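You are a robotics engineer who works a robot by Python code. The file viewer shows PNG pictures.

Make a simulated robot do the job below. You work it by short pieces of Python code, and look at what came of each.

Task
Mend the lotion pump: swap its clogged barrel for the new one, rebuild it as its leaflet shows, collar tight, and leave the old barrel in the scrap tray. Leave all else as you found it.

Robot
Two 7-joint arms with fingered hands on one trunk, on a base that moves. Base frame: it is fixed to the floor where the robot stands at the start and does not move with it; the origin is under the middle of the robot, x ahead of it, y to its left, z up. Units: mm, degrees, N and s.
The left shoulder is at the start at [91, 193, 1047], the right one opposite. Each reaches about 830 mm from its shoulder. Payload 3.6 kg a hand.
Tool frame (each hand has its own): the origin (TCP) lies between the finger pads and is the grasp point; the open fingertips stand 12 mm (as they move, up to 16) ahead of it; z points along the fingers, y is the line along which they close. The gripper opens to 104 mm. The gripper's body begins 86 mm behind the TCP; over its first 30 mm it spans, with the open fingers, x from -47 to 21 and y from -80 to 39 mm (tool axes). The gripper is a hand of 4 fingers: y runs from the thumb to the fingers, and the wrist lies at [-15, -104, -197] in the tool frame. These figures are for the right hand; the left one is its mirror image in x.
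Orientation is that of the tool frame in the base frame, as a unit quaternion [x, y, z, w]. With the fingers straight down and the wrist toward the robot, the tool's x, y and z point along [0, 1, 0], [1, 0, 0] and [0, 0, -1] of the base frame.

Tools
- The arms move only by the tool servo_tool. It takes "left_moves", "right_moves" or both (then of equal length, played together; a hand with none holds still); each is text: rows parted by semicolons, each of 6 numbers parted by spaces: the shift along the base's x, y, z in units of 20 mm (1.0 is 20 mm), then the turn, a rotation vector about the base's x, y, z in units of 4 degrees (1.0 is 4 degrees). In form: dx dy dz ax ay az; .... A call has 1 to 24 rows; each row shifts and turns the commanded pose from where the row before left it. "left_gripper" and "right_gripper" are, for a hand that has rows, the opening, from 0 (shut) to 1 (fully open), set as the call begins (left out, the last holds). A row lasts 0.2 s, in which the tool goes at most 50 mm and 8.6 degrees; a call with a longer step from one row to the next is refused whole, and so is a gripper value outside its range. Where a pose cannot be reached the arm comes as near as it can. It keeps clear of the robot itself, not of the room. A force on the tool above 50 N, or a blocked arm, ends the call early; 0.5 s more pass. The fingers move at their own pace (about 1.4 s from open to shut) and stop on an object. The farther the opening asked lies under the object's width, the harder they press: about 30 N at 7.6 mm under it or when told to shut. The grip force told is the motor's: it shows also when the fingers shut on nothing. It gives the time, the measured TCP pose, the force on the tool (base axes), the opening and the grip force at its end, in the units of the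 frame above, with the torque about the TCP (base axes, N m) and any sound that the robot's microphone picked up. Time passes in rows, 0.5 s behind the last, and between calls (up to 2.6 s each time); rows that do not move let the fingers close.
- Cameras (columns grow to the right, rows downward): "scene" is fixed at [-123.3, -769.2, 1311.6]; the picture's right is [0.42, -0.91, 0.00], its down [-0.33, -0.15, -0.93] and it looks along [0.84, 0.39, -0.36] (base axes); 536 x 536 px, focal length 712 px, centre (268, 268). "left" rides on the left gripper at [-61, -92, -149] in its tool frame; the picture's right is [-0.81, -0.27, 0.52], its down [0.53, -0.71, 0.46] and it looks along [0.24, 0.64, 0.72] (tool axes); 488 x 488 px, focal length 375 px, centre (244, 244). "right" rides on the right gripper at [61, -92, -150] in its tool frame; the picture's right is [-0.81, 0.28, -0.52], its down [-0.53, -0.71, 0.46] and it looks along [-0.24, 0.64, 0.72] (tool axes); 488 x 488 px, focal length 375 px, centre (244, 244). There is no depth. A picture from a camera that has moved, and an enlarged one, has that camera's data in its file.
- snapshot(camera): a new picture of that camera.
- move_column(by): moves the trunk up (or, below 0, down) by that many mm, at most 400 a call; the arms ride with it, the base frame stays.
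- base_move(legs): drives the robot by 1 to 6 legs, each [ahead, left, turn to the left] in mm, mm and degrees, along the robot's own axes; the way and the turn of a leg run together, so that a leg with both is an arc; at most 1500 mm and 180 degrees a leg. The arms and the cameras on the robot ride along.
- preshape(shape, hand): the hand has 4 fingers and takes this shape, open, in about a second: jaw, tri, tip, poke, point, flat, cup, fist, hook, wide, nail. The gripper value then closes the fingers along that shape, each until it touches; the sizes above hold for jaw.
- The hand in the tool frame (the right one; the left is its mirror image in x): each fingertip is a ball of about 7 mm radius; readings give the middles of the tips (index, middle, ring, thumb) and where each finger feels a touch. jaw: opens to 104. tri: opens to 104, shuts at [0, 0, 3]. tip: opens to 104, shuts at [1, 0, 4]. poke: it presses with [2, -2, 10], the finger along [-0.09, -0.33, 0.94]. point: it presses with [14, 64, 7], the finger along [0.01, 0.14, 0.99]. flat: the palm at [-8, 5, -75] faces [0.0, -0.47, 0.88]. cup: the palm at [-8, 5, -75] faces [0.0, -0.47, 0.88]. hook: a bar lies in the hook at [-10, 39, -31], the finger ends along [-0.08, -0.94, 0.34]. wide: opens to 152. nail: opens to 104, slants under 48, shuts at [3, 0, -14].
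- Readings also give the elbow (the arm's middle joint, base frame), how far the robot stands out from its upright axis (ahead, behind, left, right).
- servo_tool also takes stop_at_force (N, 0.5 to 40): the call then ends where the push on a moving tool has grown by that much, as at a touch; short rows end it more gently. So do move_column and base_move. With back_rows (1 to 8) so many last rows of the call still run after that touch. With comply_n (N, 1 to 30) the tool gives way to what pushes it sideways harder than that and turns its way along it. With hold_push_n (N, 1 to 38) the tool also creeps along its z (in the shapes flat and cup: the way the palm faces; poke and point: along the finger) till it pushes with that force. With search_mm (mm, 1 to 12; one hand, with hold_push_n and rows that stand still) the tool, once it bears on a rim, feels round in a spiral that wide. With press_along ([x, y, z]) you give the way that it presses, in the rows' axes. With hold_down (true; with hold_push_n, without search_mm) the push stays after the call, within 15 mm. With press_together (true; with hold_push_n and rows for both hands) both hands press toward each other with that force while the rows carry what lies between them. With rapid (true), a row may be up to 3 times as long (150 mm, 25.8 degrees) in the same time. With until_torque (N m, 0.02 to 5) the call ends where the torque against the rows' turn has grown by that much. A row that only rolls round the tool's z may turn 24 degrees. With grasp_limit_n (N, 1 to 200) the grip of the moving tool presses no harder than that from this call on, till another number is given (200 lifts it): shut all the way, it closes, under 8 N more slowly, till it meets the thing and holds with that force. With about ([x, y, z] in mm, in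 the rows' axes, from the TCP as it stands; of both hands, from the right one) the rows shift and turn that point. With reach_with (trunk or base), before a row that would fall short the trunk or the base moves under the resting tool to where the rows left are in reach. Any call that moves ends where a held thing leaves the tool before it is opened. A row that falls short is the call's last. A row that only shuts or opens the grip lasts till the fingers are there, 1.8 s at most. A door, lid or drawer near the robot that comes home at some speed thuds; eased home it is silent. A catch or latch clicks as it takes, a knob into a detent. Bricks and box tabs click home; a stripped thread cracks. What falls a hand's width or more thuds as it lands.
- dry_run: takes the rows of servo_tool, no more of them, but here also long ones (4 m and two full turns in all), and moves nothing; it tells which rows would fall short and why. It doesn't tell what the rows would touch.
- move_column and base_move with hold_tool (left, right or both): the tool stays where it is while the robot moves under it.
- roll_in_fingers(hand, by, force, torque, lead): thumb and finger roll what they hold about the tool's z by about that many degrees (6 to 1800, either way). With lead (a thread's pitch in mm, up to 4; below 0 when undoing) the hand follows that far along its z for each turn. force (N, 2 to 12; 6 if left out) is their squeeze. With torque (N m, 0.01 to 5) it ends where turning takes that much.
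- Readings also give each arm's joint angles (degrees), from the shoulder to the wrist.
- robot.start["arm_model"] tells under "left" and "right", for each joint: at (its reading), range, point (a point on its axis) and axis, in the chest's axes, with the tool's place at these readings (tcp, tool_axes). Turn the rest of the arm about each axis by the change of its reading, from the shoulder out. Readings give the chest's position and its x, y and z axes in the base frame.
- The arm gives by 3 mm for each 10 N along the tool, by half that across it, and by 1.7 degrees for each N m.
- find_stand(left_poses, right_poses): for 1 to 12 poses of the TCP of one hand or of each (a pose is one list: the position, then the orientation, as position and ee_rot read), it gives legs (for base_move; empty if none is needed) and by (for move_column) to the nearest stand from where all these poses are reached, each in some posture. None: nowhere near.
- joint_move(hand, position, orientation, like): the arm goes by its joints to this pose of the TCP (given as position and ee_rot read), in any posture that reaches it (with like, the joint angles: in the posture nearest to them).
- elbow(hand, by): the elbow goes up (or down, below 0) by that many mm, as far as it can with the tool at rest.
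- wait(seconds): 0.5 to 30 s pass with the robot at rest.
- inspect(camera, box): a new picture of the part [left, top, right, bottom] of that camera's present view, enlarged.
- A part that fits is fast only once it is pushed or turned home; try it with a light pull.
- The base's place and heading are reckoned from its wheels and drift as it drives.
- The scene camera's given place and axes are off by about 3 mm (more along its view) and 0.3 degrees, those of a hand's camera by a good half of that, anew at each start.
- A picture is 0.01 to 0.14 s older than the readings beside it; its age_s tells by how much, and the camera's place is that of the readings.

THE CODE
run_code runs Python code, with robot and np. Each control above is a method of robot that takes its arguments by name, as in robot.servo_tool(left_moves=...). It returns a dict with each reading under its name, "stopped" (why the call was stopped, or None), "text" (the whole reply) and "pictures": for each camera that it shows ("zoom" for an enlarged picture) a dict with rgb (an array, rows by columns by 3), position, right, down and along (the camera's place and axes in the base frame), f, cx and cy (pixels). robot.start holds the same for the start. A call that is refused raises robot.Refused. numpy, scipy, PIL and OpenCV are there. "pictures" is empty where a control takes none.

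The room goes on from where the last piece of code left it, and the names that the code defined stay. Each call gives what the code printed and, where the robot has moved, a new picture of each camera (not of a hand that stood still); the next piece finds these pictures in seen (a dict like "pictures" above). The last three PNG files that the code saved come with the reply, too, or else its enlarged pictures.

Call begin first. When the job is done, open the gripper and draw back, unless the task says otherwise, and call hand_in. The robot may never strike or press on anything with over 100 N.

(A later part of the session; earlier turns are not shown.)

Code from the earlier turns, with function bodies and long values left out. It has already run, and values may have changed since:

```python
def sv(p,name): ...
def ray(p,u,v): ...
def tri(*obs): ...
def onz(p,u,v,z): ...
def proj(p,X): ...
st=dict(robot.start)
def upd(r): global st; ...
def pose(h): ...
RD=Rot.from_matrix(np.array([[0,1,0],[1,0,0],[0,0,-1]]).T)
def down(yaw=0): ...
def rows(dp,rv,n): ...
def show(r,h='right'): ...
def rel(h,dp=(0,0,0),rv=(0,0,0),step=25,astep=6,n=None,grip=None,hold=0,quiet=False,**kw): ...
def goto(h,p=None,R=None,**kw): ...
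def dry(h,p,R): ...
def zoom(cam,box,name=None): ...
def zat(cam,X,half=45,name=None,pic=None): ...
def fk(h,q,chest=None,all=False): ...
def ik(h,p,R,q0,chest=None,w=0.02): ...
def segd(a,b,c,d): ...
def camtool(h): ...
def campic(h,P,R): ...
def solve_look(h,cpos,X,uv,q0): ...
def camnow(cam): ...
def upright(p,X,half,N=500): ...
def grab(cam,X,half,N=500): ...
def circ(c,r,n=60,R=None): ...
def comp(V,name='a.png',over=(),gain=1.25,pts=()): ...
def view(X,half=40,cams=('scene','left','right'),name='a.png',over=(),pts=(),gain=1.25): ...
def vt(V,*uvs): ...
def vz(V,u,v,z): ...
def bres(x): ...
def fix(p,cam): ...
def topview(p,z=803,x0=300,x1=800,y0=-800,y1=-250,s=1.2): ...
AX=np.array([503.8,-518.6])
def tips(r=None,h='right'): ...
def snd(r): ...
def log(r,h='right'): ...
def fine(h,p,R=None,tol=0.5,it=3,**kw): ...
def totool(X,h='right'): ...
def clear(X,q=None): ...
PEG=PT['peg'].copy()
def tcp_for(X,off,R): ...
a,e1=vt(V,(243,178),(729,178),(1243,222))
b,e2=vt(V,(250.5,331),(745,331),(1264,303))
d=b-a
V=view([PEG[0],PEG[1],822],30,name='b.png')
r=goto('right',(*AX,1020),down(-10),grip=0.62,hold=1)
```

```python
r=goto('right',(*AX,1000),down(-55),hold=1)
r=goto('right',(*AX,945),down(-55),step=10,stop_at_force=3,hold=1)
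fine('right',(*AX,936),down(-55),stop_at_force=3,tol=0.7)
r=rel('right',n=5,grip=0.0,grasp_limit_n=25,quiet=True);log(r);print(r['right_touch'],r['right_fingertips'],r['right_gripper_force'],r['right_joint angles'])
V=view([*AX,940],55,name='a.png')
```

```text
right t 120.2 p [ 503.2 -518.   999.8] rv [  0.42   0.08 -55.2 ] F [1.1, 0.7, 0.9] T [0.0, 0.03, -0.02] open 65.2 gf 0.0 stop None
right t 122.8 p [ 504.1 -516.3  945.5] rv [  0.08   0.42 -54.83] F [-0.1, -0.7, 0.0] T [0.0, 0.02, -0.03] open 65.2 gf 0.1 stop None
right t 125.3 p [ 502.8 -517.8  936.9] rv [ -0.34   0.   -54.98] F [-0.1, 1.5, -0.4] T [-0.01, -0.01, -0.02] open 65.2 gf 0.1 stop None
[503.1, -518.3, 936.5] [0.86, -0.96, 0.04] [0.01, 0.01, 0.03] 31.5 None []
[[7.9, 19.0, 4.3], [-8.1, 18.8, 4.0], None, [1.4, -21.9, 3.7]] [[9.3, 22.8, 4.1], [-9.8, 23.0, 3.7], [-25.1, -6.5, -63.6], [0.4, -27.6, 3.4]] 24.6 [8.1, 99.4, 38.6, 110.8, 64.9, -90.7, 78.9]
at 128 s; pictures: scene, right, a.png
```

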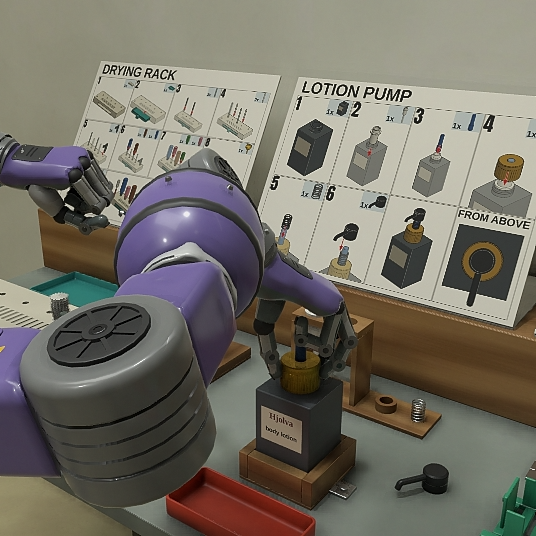

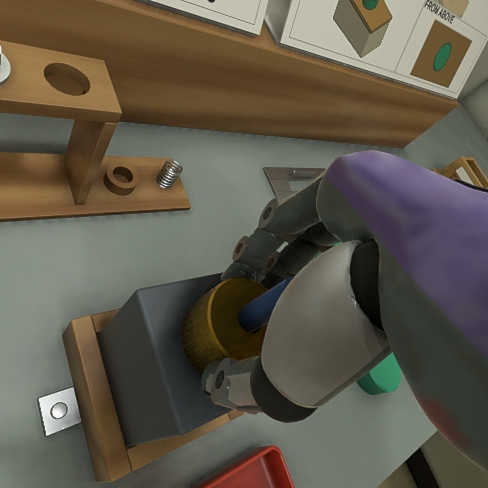

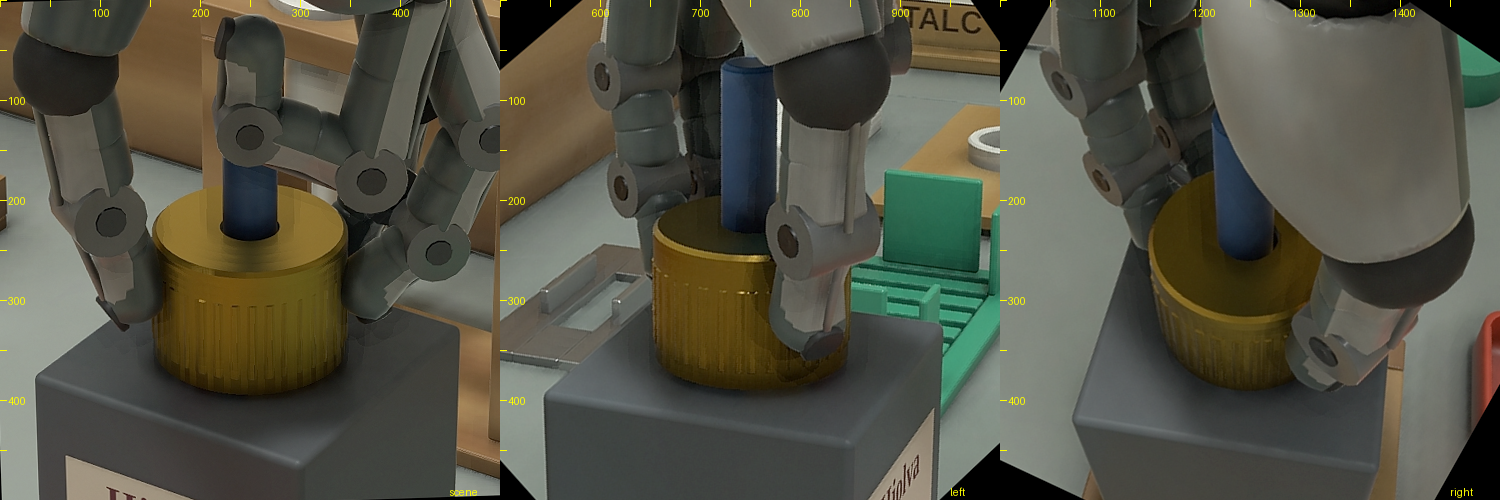

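```python
def yaw(h='right'): return (pose(h)[1]*RD.inv()).as_rotvec(degrees=True)[2]
for i in range(10):
    r=rel('right',rv=(0,0,3),n=1,hold=1,quiet=True);print(round(yaw(),1),end=' ');log(r)
    if abs(r['right_ft_torque'][2])>1.2 or r['stopped']:break
print(r['right_touch'],r['right_fingertips'])
V=view([*AX,940],55,name='a.png')
```

```text
-52.4 [503.3, -519.1, 935.5] [0.7, -0.2, 0.4] [0.08, 0.02, 0.02] 31.3 None []
-49.5 [503.1, -519.0, 935.6] [0.9, -1.9, 0.9] [0.04, -0.02, -0.08] 31.3 None []
-46.6 [502.9, -519.2, 935.6] [-0.9, -3.6, -0.5] [0.01, 0.01, -0.22] 31.0 None []
-43.6 [502.9, -519.2, 935.6] [-0.2, -3.0, -0.1] [-0.03, -0.01, -0.28] 31.0 None []
-40.7 [503.0, -519.1, 935.6] [0.5, -2.2, -0.2] [0.02, 0.04, -0.27] 31.2 None []
-37.5 [504.8, -517.5, 937.8] [3.5, -0.5, 0.3] [-0.11, -0.06, -0.15] 29.7 None []
-34.5 [504.0, -517.8, 937.6] [3.3, 1.9, 1.0] [-0.04, -0.04, 0.05] 29.6 None []
-31.2 [504.1, -518.5, 938.1] [1.9, 0.5, -0.4] [-0.07, -0.11, 0.04] 30.2 None []
-28.2 [503.5, -519.3, 937.2] [2.7, -0.2, 0.2] [0.01, -0.01, -0.02] 30.3 None []
-25.2 [503.1, -519.2, 937.3] [3.2, -1.7, -0.3] [-0.04, -0.06, -0.07] 30.3 None []
[[8.1, 19.0, 4.5], [-6.7, 18.6, 4.4], None, [1.0, -22.7, 3.0]] [[8.5, 23.3, 4.0], [-8.0, 22.3, 3.4], [-24.5, -4.2, -65.6], [0.7, -27.2, 3.0]]
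at 134 s; pictures: scene, right, a.png
```

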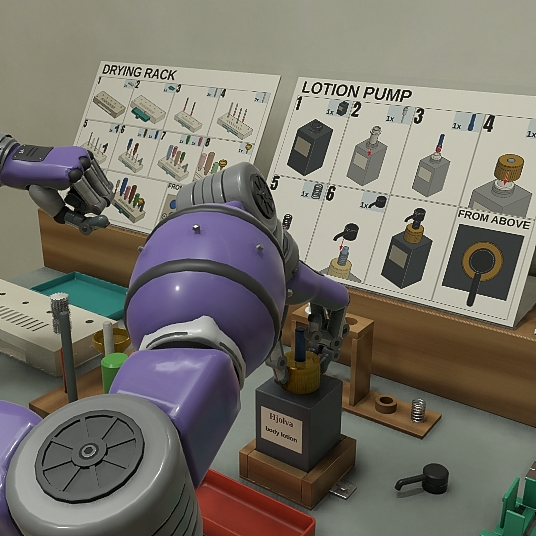

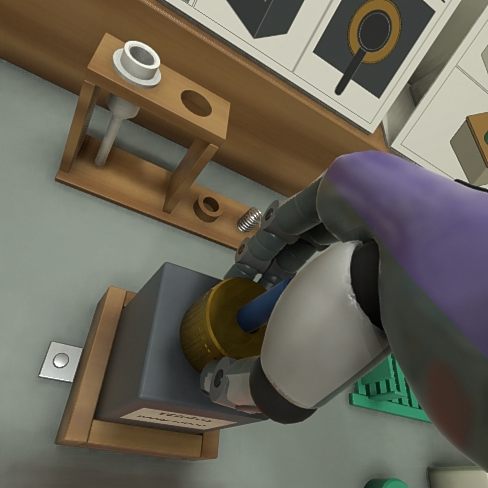

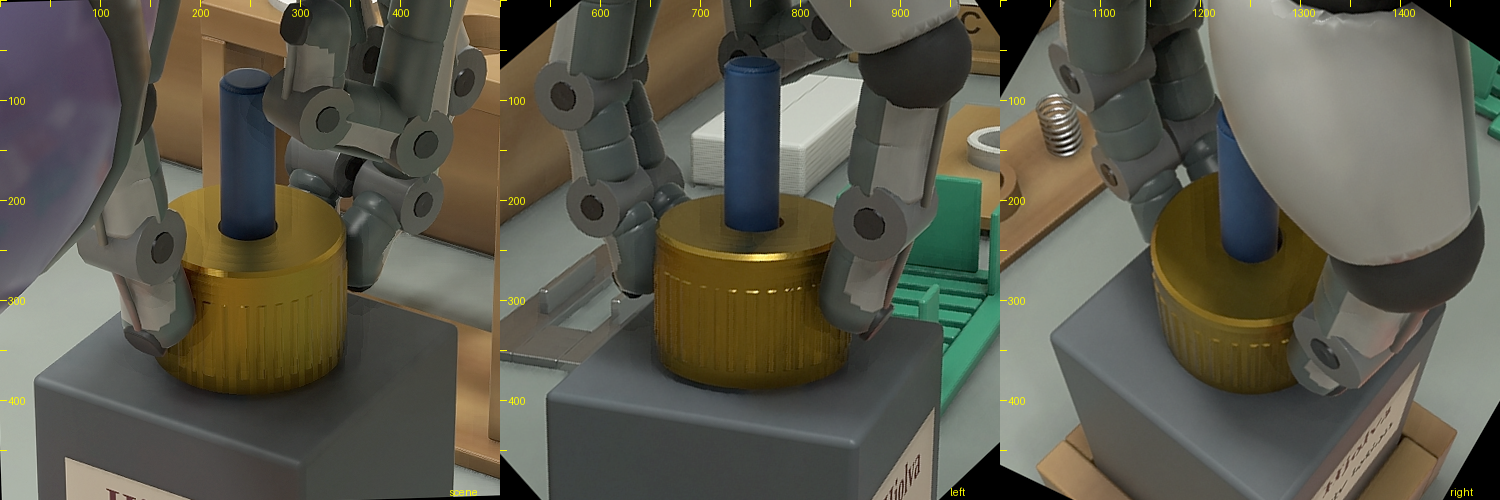

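```python
def turn_to(y,z=None,xy=None,astep=6,**kw):
    p,R=pose('right');xy=AX if xy is None else xy
    tgt=np.array([*xy,p[2] if z is None else z])
    return rel('right',tgt-p,(down(y)*R.inv()).as_rotvec(degrees=True),astep=astep,hold=1,quiet=True,**kw)
TOT=0
r=rel('right',(0,0,0.5),(0,0,70),astep=6,hold=2,quiet=True,grasp_limit_n=15,grip=0.0);log(r);TOT=yaw()+46;print('TOT',TOT)
ZG=936.5
def unstroke():
    global TOT
    r=rel('right',n=2,grip=0.55,quiet=True)
    r=turn_to(-55,ZG,astep=8)
    r=rel('right',n=2,grip=0.0,grasp_limit_n=12,quiet=True);log(r);y0=yaw()
    r=rel('right',(0,0,0.9),(0,0,100),astep=6,hold=2,quiet=True,until_torque=0.4);log(r);TOT+=yaw()-y0;print('TOT',TOT)
    return r
unstroke();unstroke()
V=view([*AX,940],55,name='a.png')
```

```text
[505.0, -518.4, 938.4] [1.95, 1.79, 0.14] [0.05, -0.07, -0.07] 32.2 None []
TOT 90.97149933707477
[501.1, -519.2, 936.9] [-0.13, 0.14, -0.02] [-0.01, 0.0, 0.04] 34.8 None []
[503.9, -518.7, 938.2] [0.55, 1.66, -1.21] [0.02, 0.01, -0.03] 34.8 None []
TOT 190.92419347924664
[503.2, -516.6, 937.3] [0.51, -0.61, -0.04] [-0.02, -0.05, 0.02] 34.5 None []
[503.7, -517.1, 937.6] [-1.08, 2.06, -0.49] [0.04, -0.01, -0.04] 34.6 None []
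TOT 290.8755011232748
at 159 s; pictures: scene, right, a.png
```

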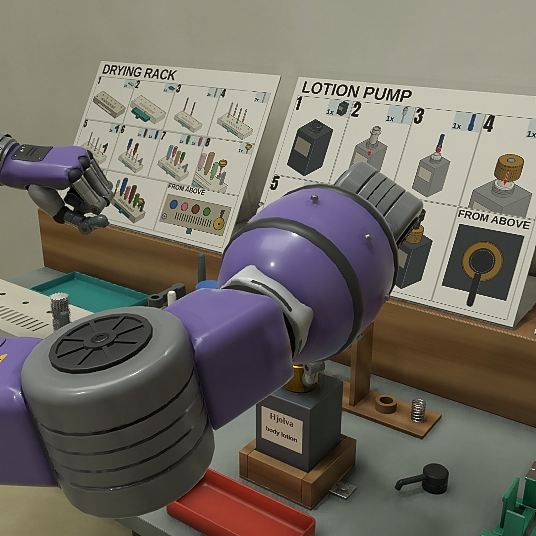

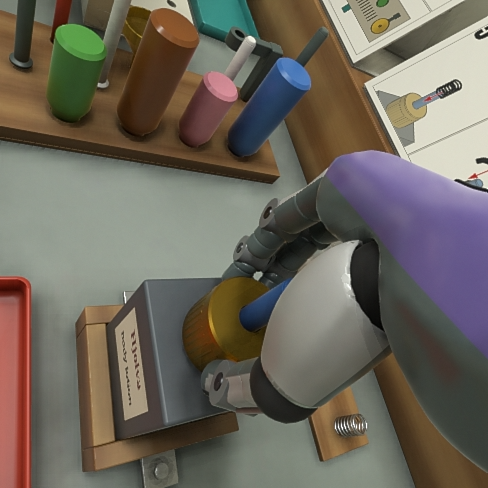

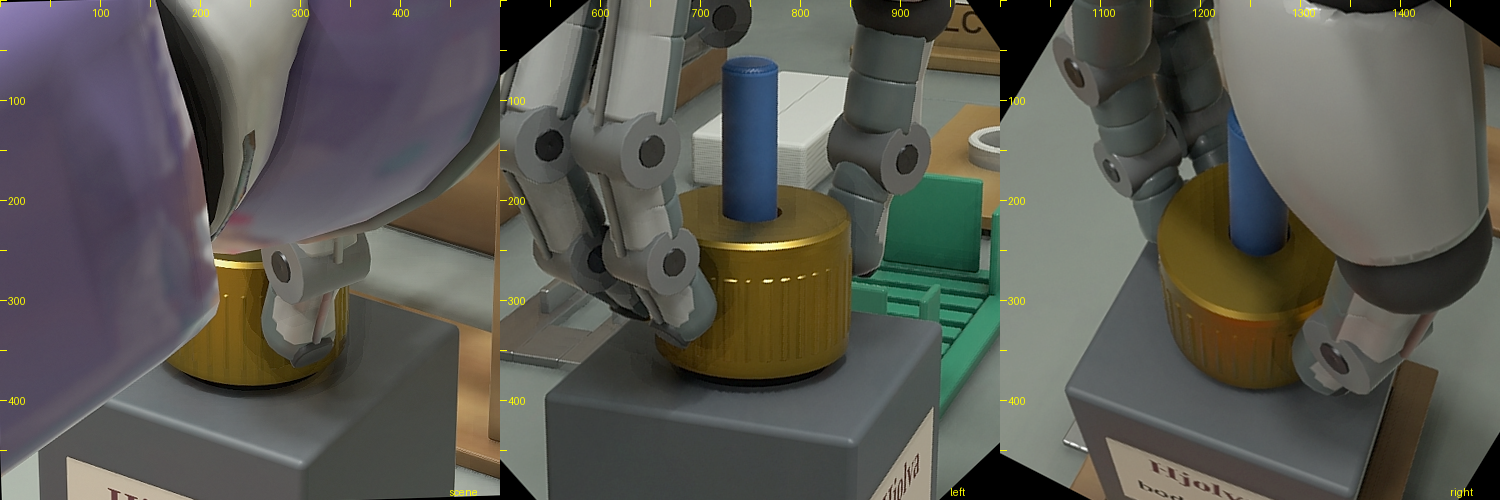

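```python
def pulltest(d=4):
    z0=pose('right')[0][2]
    r=rel('right',(0,0,d),step=1,hold=2,stop_at_force=2.0,quiet=True);print('pull',end=' ');log(r)
    return r['stopped'] is None and abs(r['right_mean force'][2])<1.2
free=False
for i in range(4):
    ZG=936.5+TOT/360*3
    r=unstroke()
    if r['stopped']:break
    if pulltest(): free=True;break
print(free,TOT)
V=view([*AX,940],55,name='a.png')
```

```text
[502.1, -519.0, 938.4] [-0.07, -0.17, 0.13] [-0.03, -0.01, -0.02] 36.0 None []
[504.4, -518.7, 939.7] [2.02, 1.73, -0.33] [0.0, 0.0, -0.02] 34.1 None []
TOT 390.786813818205
pull [504.5, -518.9, 939.7] [1.0, 0.7, -1.9] [0.03, 0.01, 0.01] 33.9 stopped in row 4 (right hand): the force on the tool changed by as much as was asked; the commanded pose now lies on the row's line, as far along as the tool got []
[502.3, -518.2, 940.8] [0.25, -0.29, 0.05] [0.01, -0.02, 0.04] 35.4 None []
[504.0, -518.0, 943.5] [0.23, 2.07, -2.05] [0.03, -0.04, -0.04] 33.8 None []
TOT 490.6991579572061
pull [504.1, -517.7, 943.5] [1.1, 1.7, -1.1] [0.01, 0.01, -0.04] 32.7 stopped in row 3 (right hand): the force on the tool changed by as much as was asked; the commanded pose now lies on the row's line, as far along as the tool got []
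[505.0, -518.3, 939.7] [0.45, 0.15, 0.08] [-0.01, 0.0, 0.02] 35.1 None []
[504.5, -517.9, 941.6] [-2.91, 2.62, 0.3] [0.02, -0.02, -0.04] 32.6 None []
TOT 590.5035634855967
pull [502.1, -517.5, 942.1] [-1.0, 2.6, -1.1] [0.01, 0.0, -0.02] 32.7 stopped in row 4 (right hand): the force on the tool changed by as much as was asked; the commanded pose now lies on the row's line, as far along as the tool got []
[506.1, -518.4, 942.0] [0.06, -0.15, 0.08] [-0.04, -0.04, 0.01] 35.3 None []
[505.1, -518.1, 943.5] [-3.32, 3.16, -0.39] [0.03, -0.02, -0.01] 34.3 None []
TOT 690.3047702565221
pull [505.0, -518.5, 943.7] [-1.6, 3.6, -1.0] [0.03, 0.0, -0.02] 34.0 stopped in row 3 (right hand): the force on the tool changed by as much as was asked; the commanded pose now lies on the row's line, as far along as the tool got []
False 690.3047702565221
at 205 s; pictures: scene, right, a.png
```

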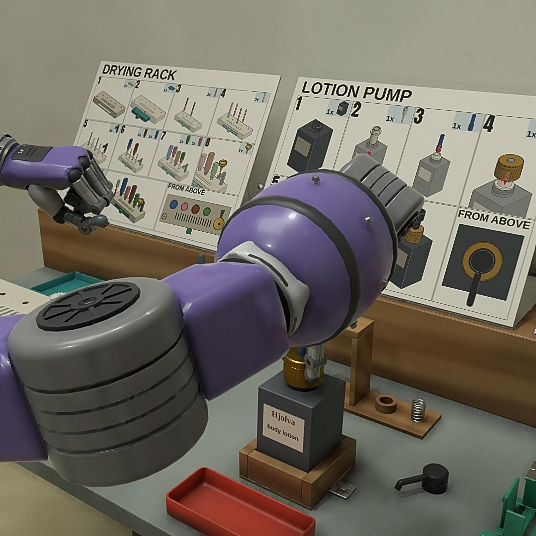

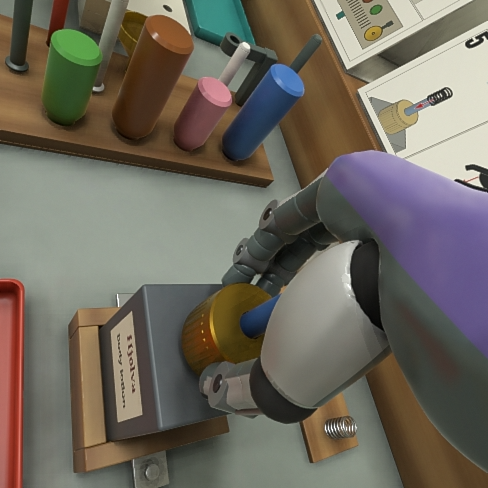

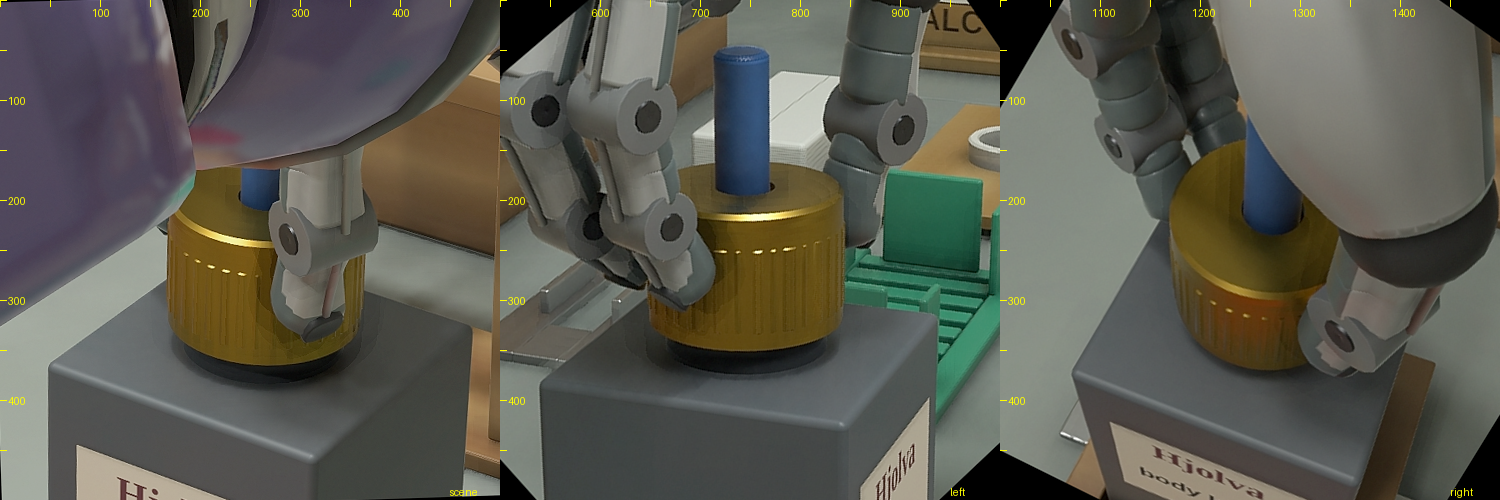

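```python
r=rel('right',(-1,2.0,-2),n=3,hold=2,quiet=True);log(r)
r=rel('right',n=3,grip=0.55,quiet=True);log(r)
r=turn_to(-55,942,astep=8)
fine('right',(*AX,942),down(-55),tol=0.6)
V=view([*AX,940],55,name='a.png')
```

```text
[503.6, -517.6, 943.5] [-1.65, 2.81, 0.73] [-0.01, 0.04, 0.01] 34.0 None []
[503.8, -516.7, 943.0] [-0.58, 0.7, 0.03] [0.01, -0.03, 0.0] 57.0 None []
right t 213.4 p [ 504.2 -518.7  940.7] rv [  0.17  -0.17 -55.09] F [0.0, 0.6, 0.1] T [0.01, -0.01, -0.02] open 57.0 gf 0.0 stop None
at 213 s; pictures: scene, right, a.png
```

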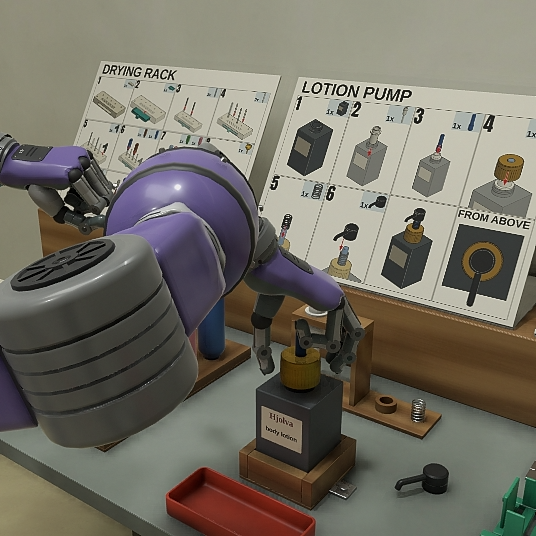

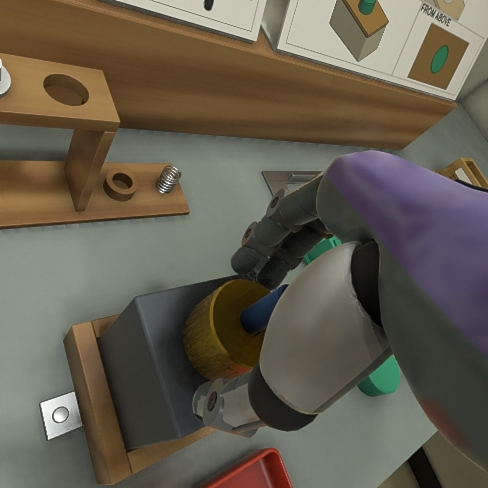

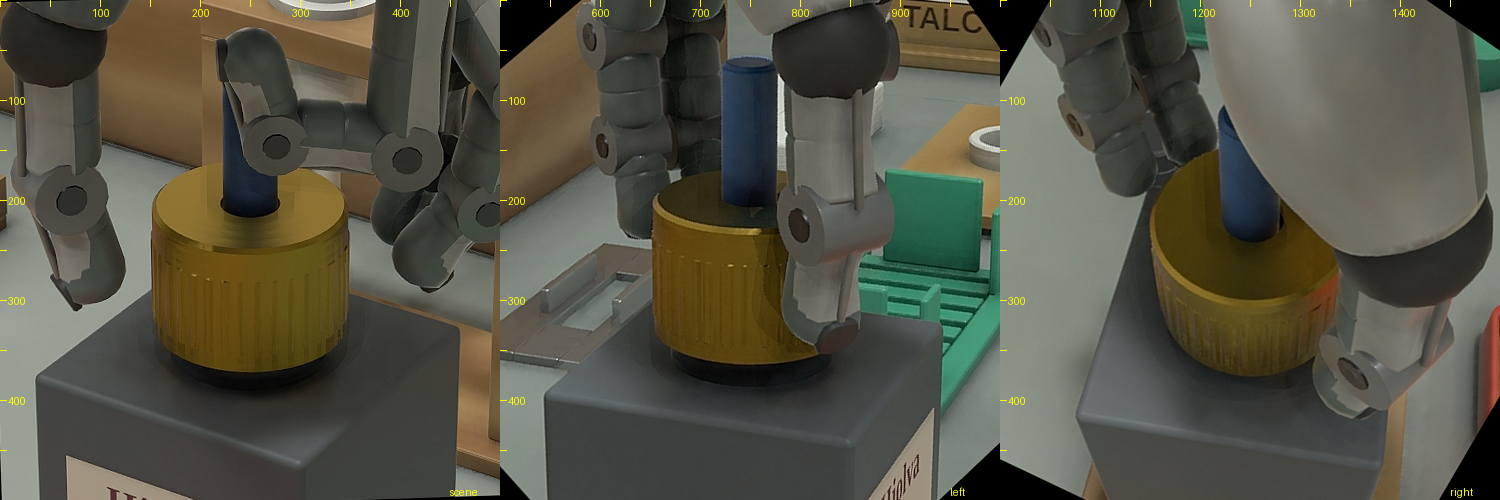

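```python
def mf(r,h='right'): return np.array(r.get(h+'_mean force',r[h+'_force']))
def seg_turn(total,nseg,pitch,fz=0,k=0.25,**kw):
    corr=np.zeros(3);out=None
    for j in range(nseg):
        p,R=pose('right');off=np.array([AX[0]-p[0],AX[1]-p[1],0])
        a=total/nseg
        r=rel('right',corr+[0,0,pitch*a/360],(0,0,a),astep=6,hold=3,quiet=True,about=list(np.clip(off,-2,2)),**kw)
        print('   y %.0f'%yaw(),end=' ');log(r)
        if r['stopped']:break
        f=mf(r);corr=np.clip(k*(f-np.array([0,0,fz])),-1,1)
    return r
def unstroke(first=False):
    global TOT
    if not first:
        r=rel('right',n=2,grip=0.55,quiet=True)
        r=turn_to(-55,ZG,astep=8)
        fine('right',(*AX,ZG),down(-55),tol=0.7,it=2)
    r=rel('right',n=2,grip=0.0,grasp_limit_n=10,quiet=True);log(r);y0=yaw()
    r=seg_turn(90,3,3,fz=-0.7);TOT+=yaw()-y0;print('TOT',TOT)
    return r
def pulltest(d=5):
    r=rel('right',(0,0,d),step=1,hold=2,stop_at_force=2.5,quiet=True);print('pull',end=' ');log(r)
    return r['stopped'] is None and abs(r['right_mean force'][2])<1.2
free=False
for i in range(2):
    ZG=936.5+TOT/360*3
    r=unstroke(i==0)
    if r['stopped']:break
    if pulltest(): free=True;break
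print(free,TOT,st['right_joint angles'])
V=view([*AX,940],55,name='a.png')
```

```text
[504.4, -518.9, 940.7] [0.22, -0.25, -0.14] [-0.04, -0.01, 0.03] 33.4 None []
   y -25 [504.4, -518.6, 942.3] [-0.1, -0.02, 0.0] [0.01, 0.01, -0.02] 34.4 None []
   y 5 [504.8, -517.3, 943.5] [-0.3, 0.61, -0.07] [0.03, 0.02, 0.03] 34.7 None []
   y 35 [504.3, -518.1, 942.4] [-0.33, 1.09, -0.31] [0.0, 0.0, -0.01] 34.3 None []
TOT 780.7233190491597
pull [503.4, -517.7, 947.6] [0.24, -0.11, 0.03] [-0.02, -0.01, 0.01] 34.3 None []
True 780.7233190491597 [75.0, 78.3, -7.5, 84.9, 98.5, -90.1, -33.1]
at 222 s; pictures: scene, right, a.png
```

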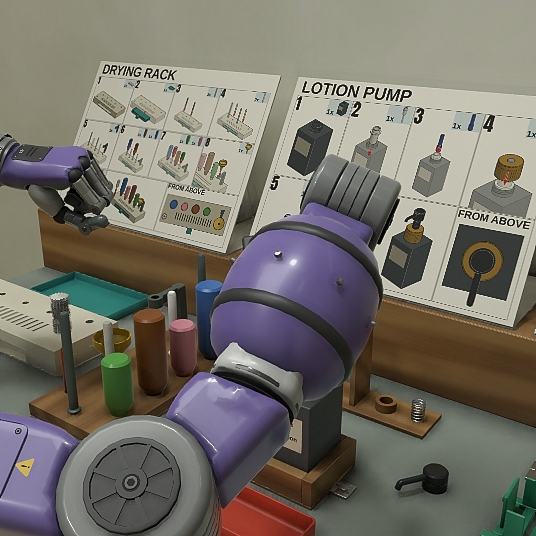

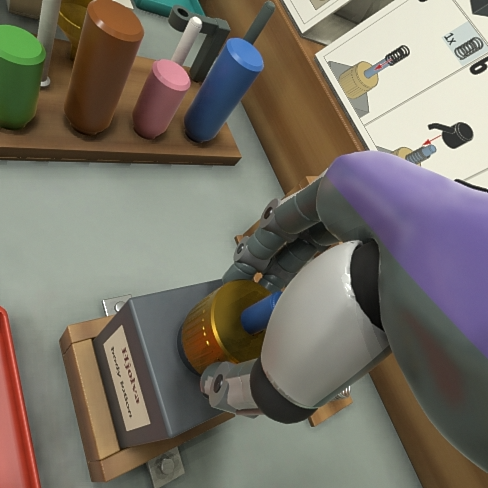

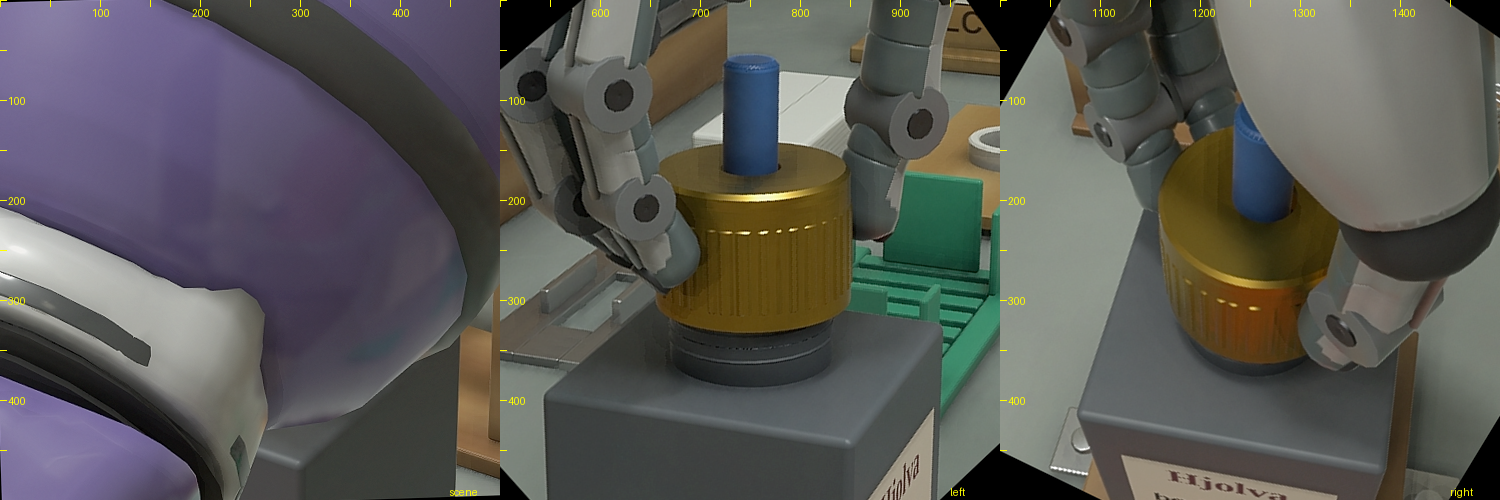

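```python
r=rel('right',(0,0,16),step=2,hold=2,stop_at_force=2.5,quiet=True);log(r)
V=view([*AX,955],45,name='b.png',cams=('left','right'))
```

```text
[503.8, -516.3, 965.0] [-0.1, 0.29, -0.28] [0.02, -0.02, -0.01] 34.3 None []
at 224 s; pictures: scene, right, b.png
```

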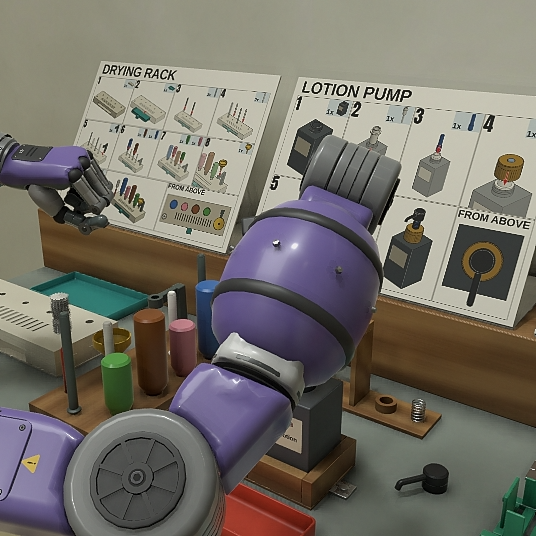

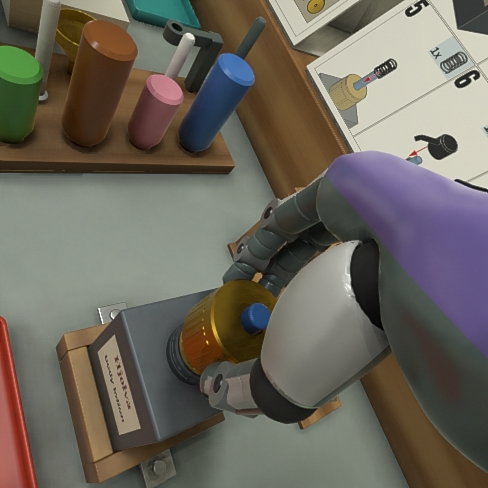

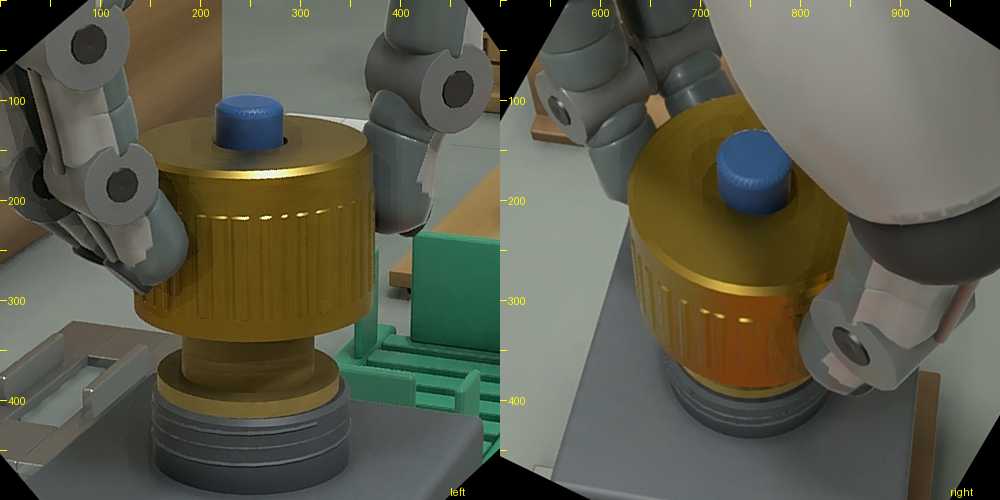

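```python
r=rel('right',(0,-0.5,14),step=2,hold=1,stop_at_force=2.5,quiet=True);log(r)
r=rel('right',(0,0,38),step=6,hold=2,stop_at_force=2.5,quiet=True);log(r)
r=goto('right',(*AX,1020),down(-10),hold=2)
V=view([*AX,975],60,name='a.png');VCOL=V;COLP=pose('right')
r=goto('right',(450,-648,1010),down(-10))
r=goto('right',(450,-648,845),down(-10),step=15,stop_at_force=5,hold=1);print(r['right_joint angles'],clear([*AX,982]))
```

```text
[504.4, -518.5, 978.4] [-0.9, 0.9, 0.1] [0.01, 0.0, 0.04] 34.3 None []
[503.7, -519.3, 1015.8] [-0.06, -0.32, -0.1] [0.01, -0.01, 0.02] 34.4 None []
right t 230.7 p [ 503.5 -517.6 1021.7] rv [  0.24   0.08 -10.14] F [0.1, -0.1, 0.3] T [-0.01, 0.01, 0.05] open 34.4 gf 9.9 stop None
right t 232.4 p [ 449.8 -647.7 1010.9] rv [ -0.08  -0.08 -10.23] F [-0.2, 0.1, -0.6] T [-0.01, -0.01, 0.01] open 34.1 gf 10.1 stop None
right t 239.4 p [ 449.9 -649.8  844.1] rv [ -0.08   0.08 -10.23] F [0.6, -0.6, -0.5] T [0.01, 0.01, -0.02] open 33.5 gf 9.4 stop None
[82.3, 105.1, -61.2, 89.1, 104.7, -40.3, -6.5] {'ball': 215, 'wrist': 162, 'w2': 139, 'cam': 114, 'el': array([  78., -546., 1099.])}
at 239 s; pictures: scene, right, a.png
```

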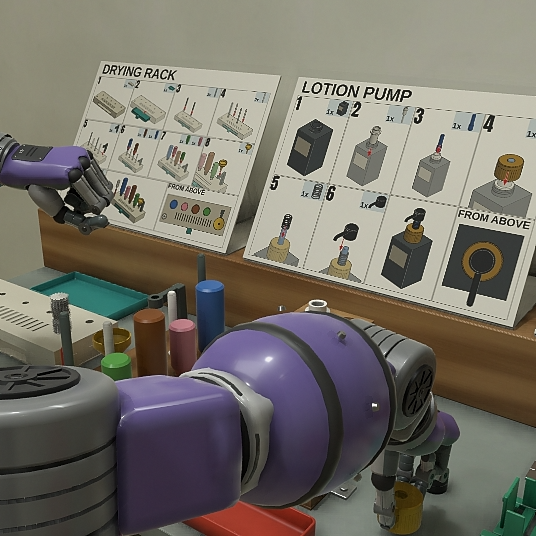

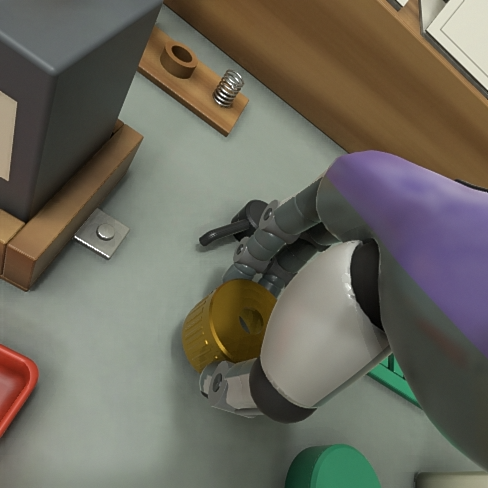

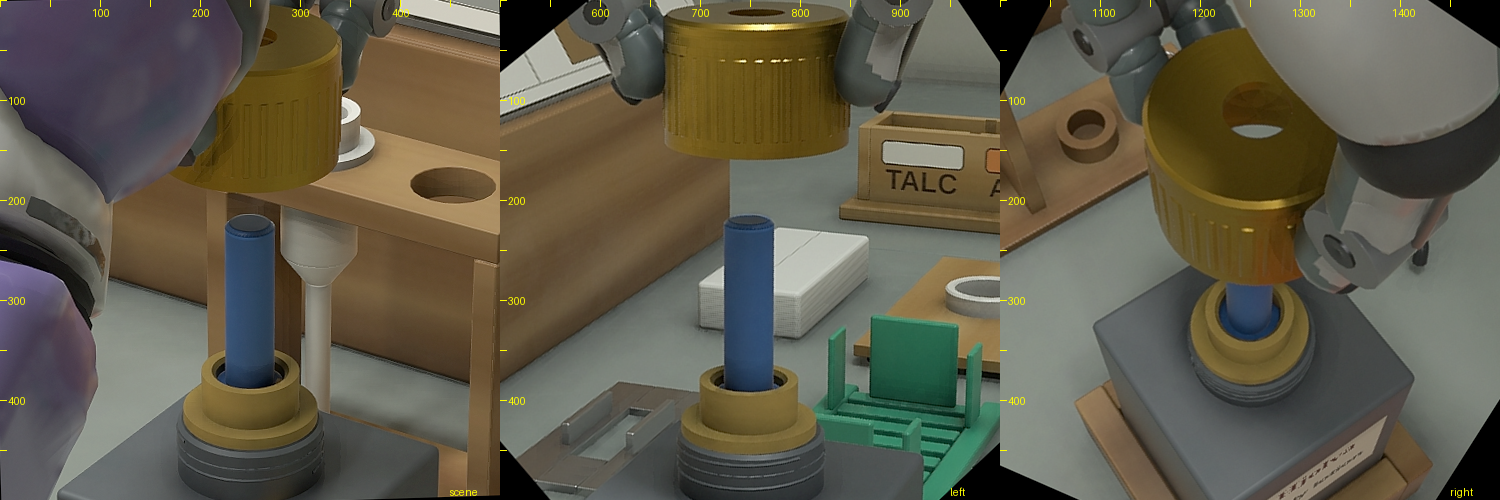

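```python
def setdown(d,thr=1.2,pre=0):
    if pre: r=rel('right',(0,0,-pre),step=4,stop_at_force=3,quiet=True,hold=1);log(r)
    r=rel('right',(0,0,-d),step=1,stop_at_force=thr+0.6,quiet=True,hold=0);log(r)
    r=upd(robot.wait(seconds=0.6));log(r);return r
r=setdown(14,pre=16)
COLPARK=pose('right')
V=view([450,-649,820],45,name='b.png',cams=('scene','right'))
```

```text
[450.1, -648.1, 828.1] [0.0, 0.0, -0.7] [-0.04, -0.04, 0.02] 33.5 None []
[450.0, -649.4, 820.7] [0.3, -0.4, 0.9] [0.01, -0.02, 0.0] 33.4 stopped in row 8 (right hand): the force on the tool changed by as much as was asked; the commanded pose now lies on the row's line, as far along as the tool got []
[450.0, -649.4, 820.9] [0.05, 0.13, 0.66] [-0.02, -0.03, -0.01] 33.4 None []
at 243 s; pictures: scene, right, b.png
```

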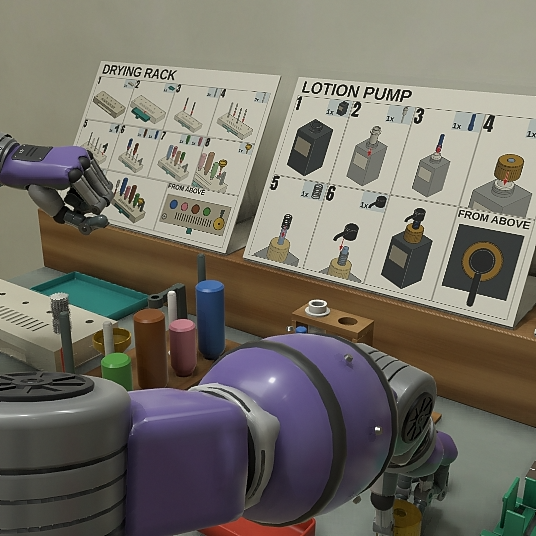

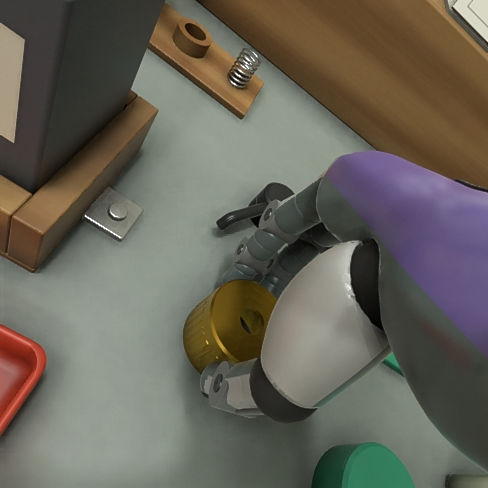

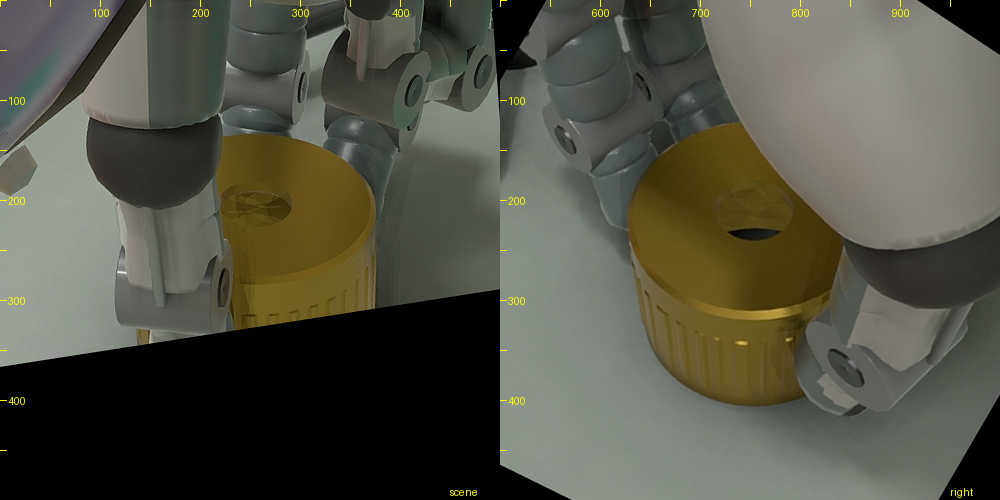

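```python
r=rel('right',n=3,grip=0.55,quiet=True);log(r)
r=rel('right',(0,0,45),step=9,hold=1,quiet=True);log(r)
VCP=view([450,-649,825],45,name='b.png',cams=('scene','right'))
r=rel('right',(0,0,150),quiet=True);log(r)
r=goto('right',(*AX,1015),down(-25),grip=0.3,hold=2);print(r['right_joint angles'],r['right_elbow'])
V=view([*AX,955],45,name='a.png');VN=V
```

```text
[450.0, -649.3, 820.9] [-0.06, -0.02, 0.39] [0.01, 0.01, 0.02] 58.4 None []
[450.2, -647.5, 867.3] [-0.6, -0.6, -0.3] [0.0, 0.01, -0.01] 58.5 None []
[449.2, -649.0, 1017.8] [-0.1, 0.0, 0.4] [-0.01, -0.04, -0.02] 58.5 None []
right t 250.1 p [ 504.  -518.3 1013.9] rv [ -0.08   0.08 -25.07] F [-0.6, 0.3, 0.0] T [-0.01, -0.02, -0.04] open 30.5 gf 0.0 stop None
[86.7, 76.5, -12.7, 103.7, 64.1, -101.6, 34.4] [186.8, -543.9, 1026.5]
at 250 s; pictures: scene, right, b.png, a.png
```

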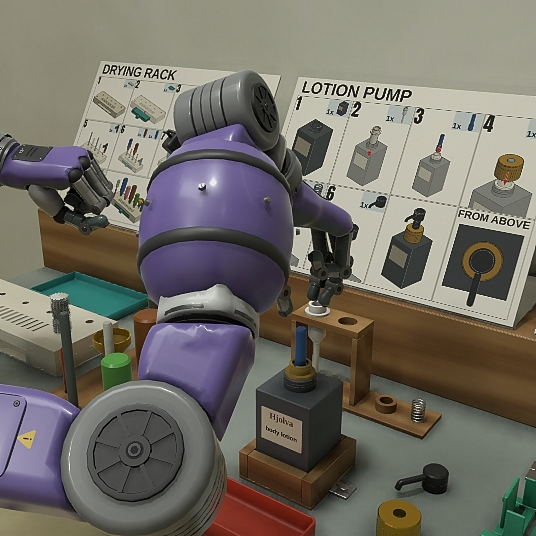

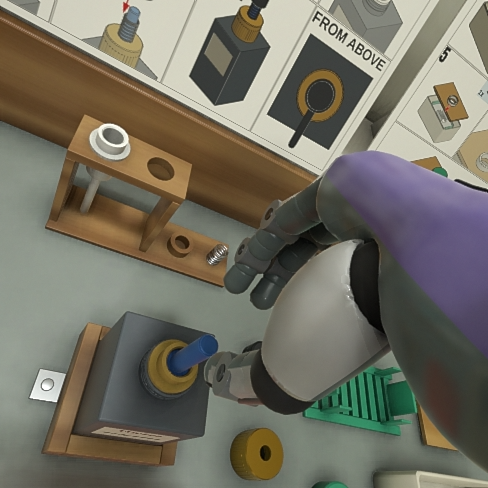

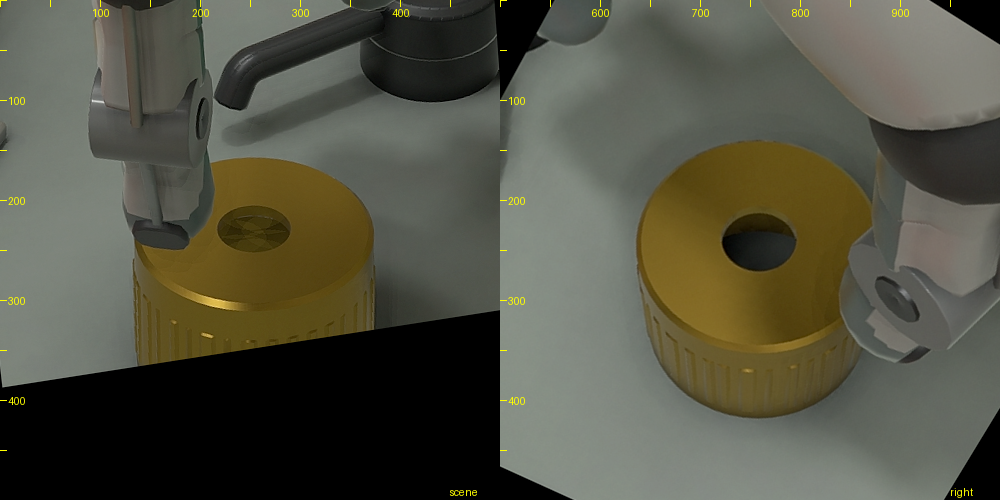

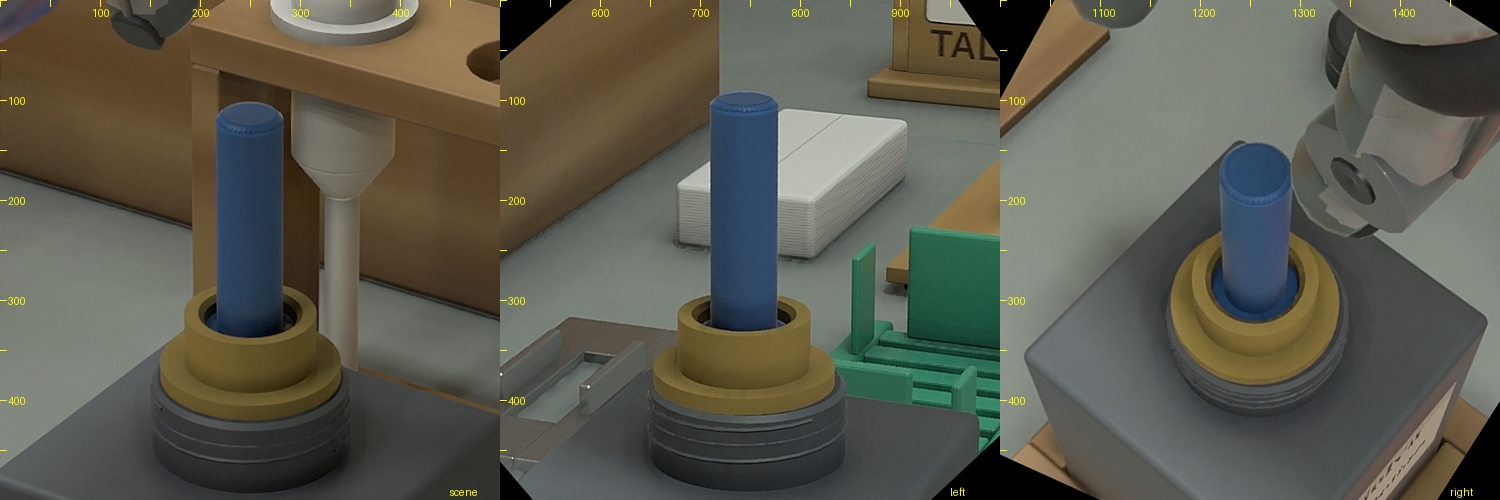

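```python
print('collar parked',vt(VCP,(254,229),(759,242)))
print('stem',vt(VN,(249.5,115),(744,100),(1256,168)),'barrel top',vt(VN,(250.5,313),(744,313),(1255,282)))
R=down(-25)
g=np.array([*AX,973])+R.apply([0,1.5,0])
fine('right',g,R,stop_at_force=3,tol=0.6)
r=rel('right',n=5,grip=0.0,grasp_limit_n=6,quiet=True);log(r);print(r['right_touch'],r['right_fingertips'],r['right_gripper_force'])
V=view([*AX,960],40,name='b.png')
```

```text
collar parked (array([ 448.24, -649.53,  830.78]), [0.73, 0.73])
stem (array([ 503.92, -519.04,  982.47]), [0.66, 1.05, 0.87]) barrel top (array([ 503.83, -518.81,  942.42]), [0.3, 1.19, 0.96])
right t 254.0 p [ 506.8 -518.   973.8] rv [ -0.08   0.08 -25.  ] F [-0.7, 0.1, 0.0] T [-0.01, 0.0, 0.02] open 30.5 gf 0.1 stop None
[506.7, -518.0, 973.8] [-0.18, -0.06, 0.02] [-0.02, 0.01, 0.0] 4.7 None []
[[5.3, 5.7, 2.6], [-5.4, 6.5, 3.4], None, [-0.3, -3.8, 2.7]] [[8.9, 9.2, 4.5], [-9.5, 10.1, 2.9], [-25.0, -7.8, -60.9], [0.0, -8.6, 2.8]] 5.8
at 256 s; pictures: scene, right, b.png
```

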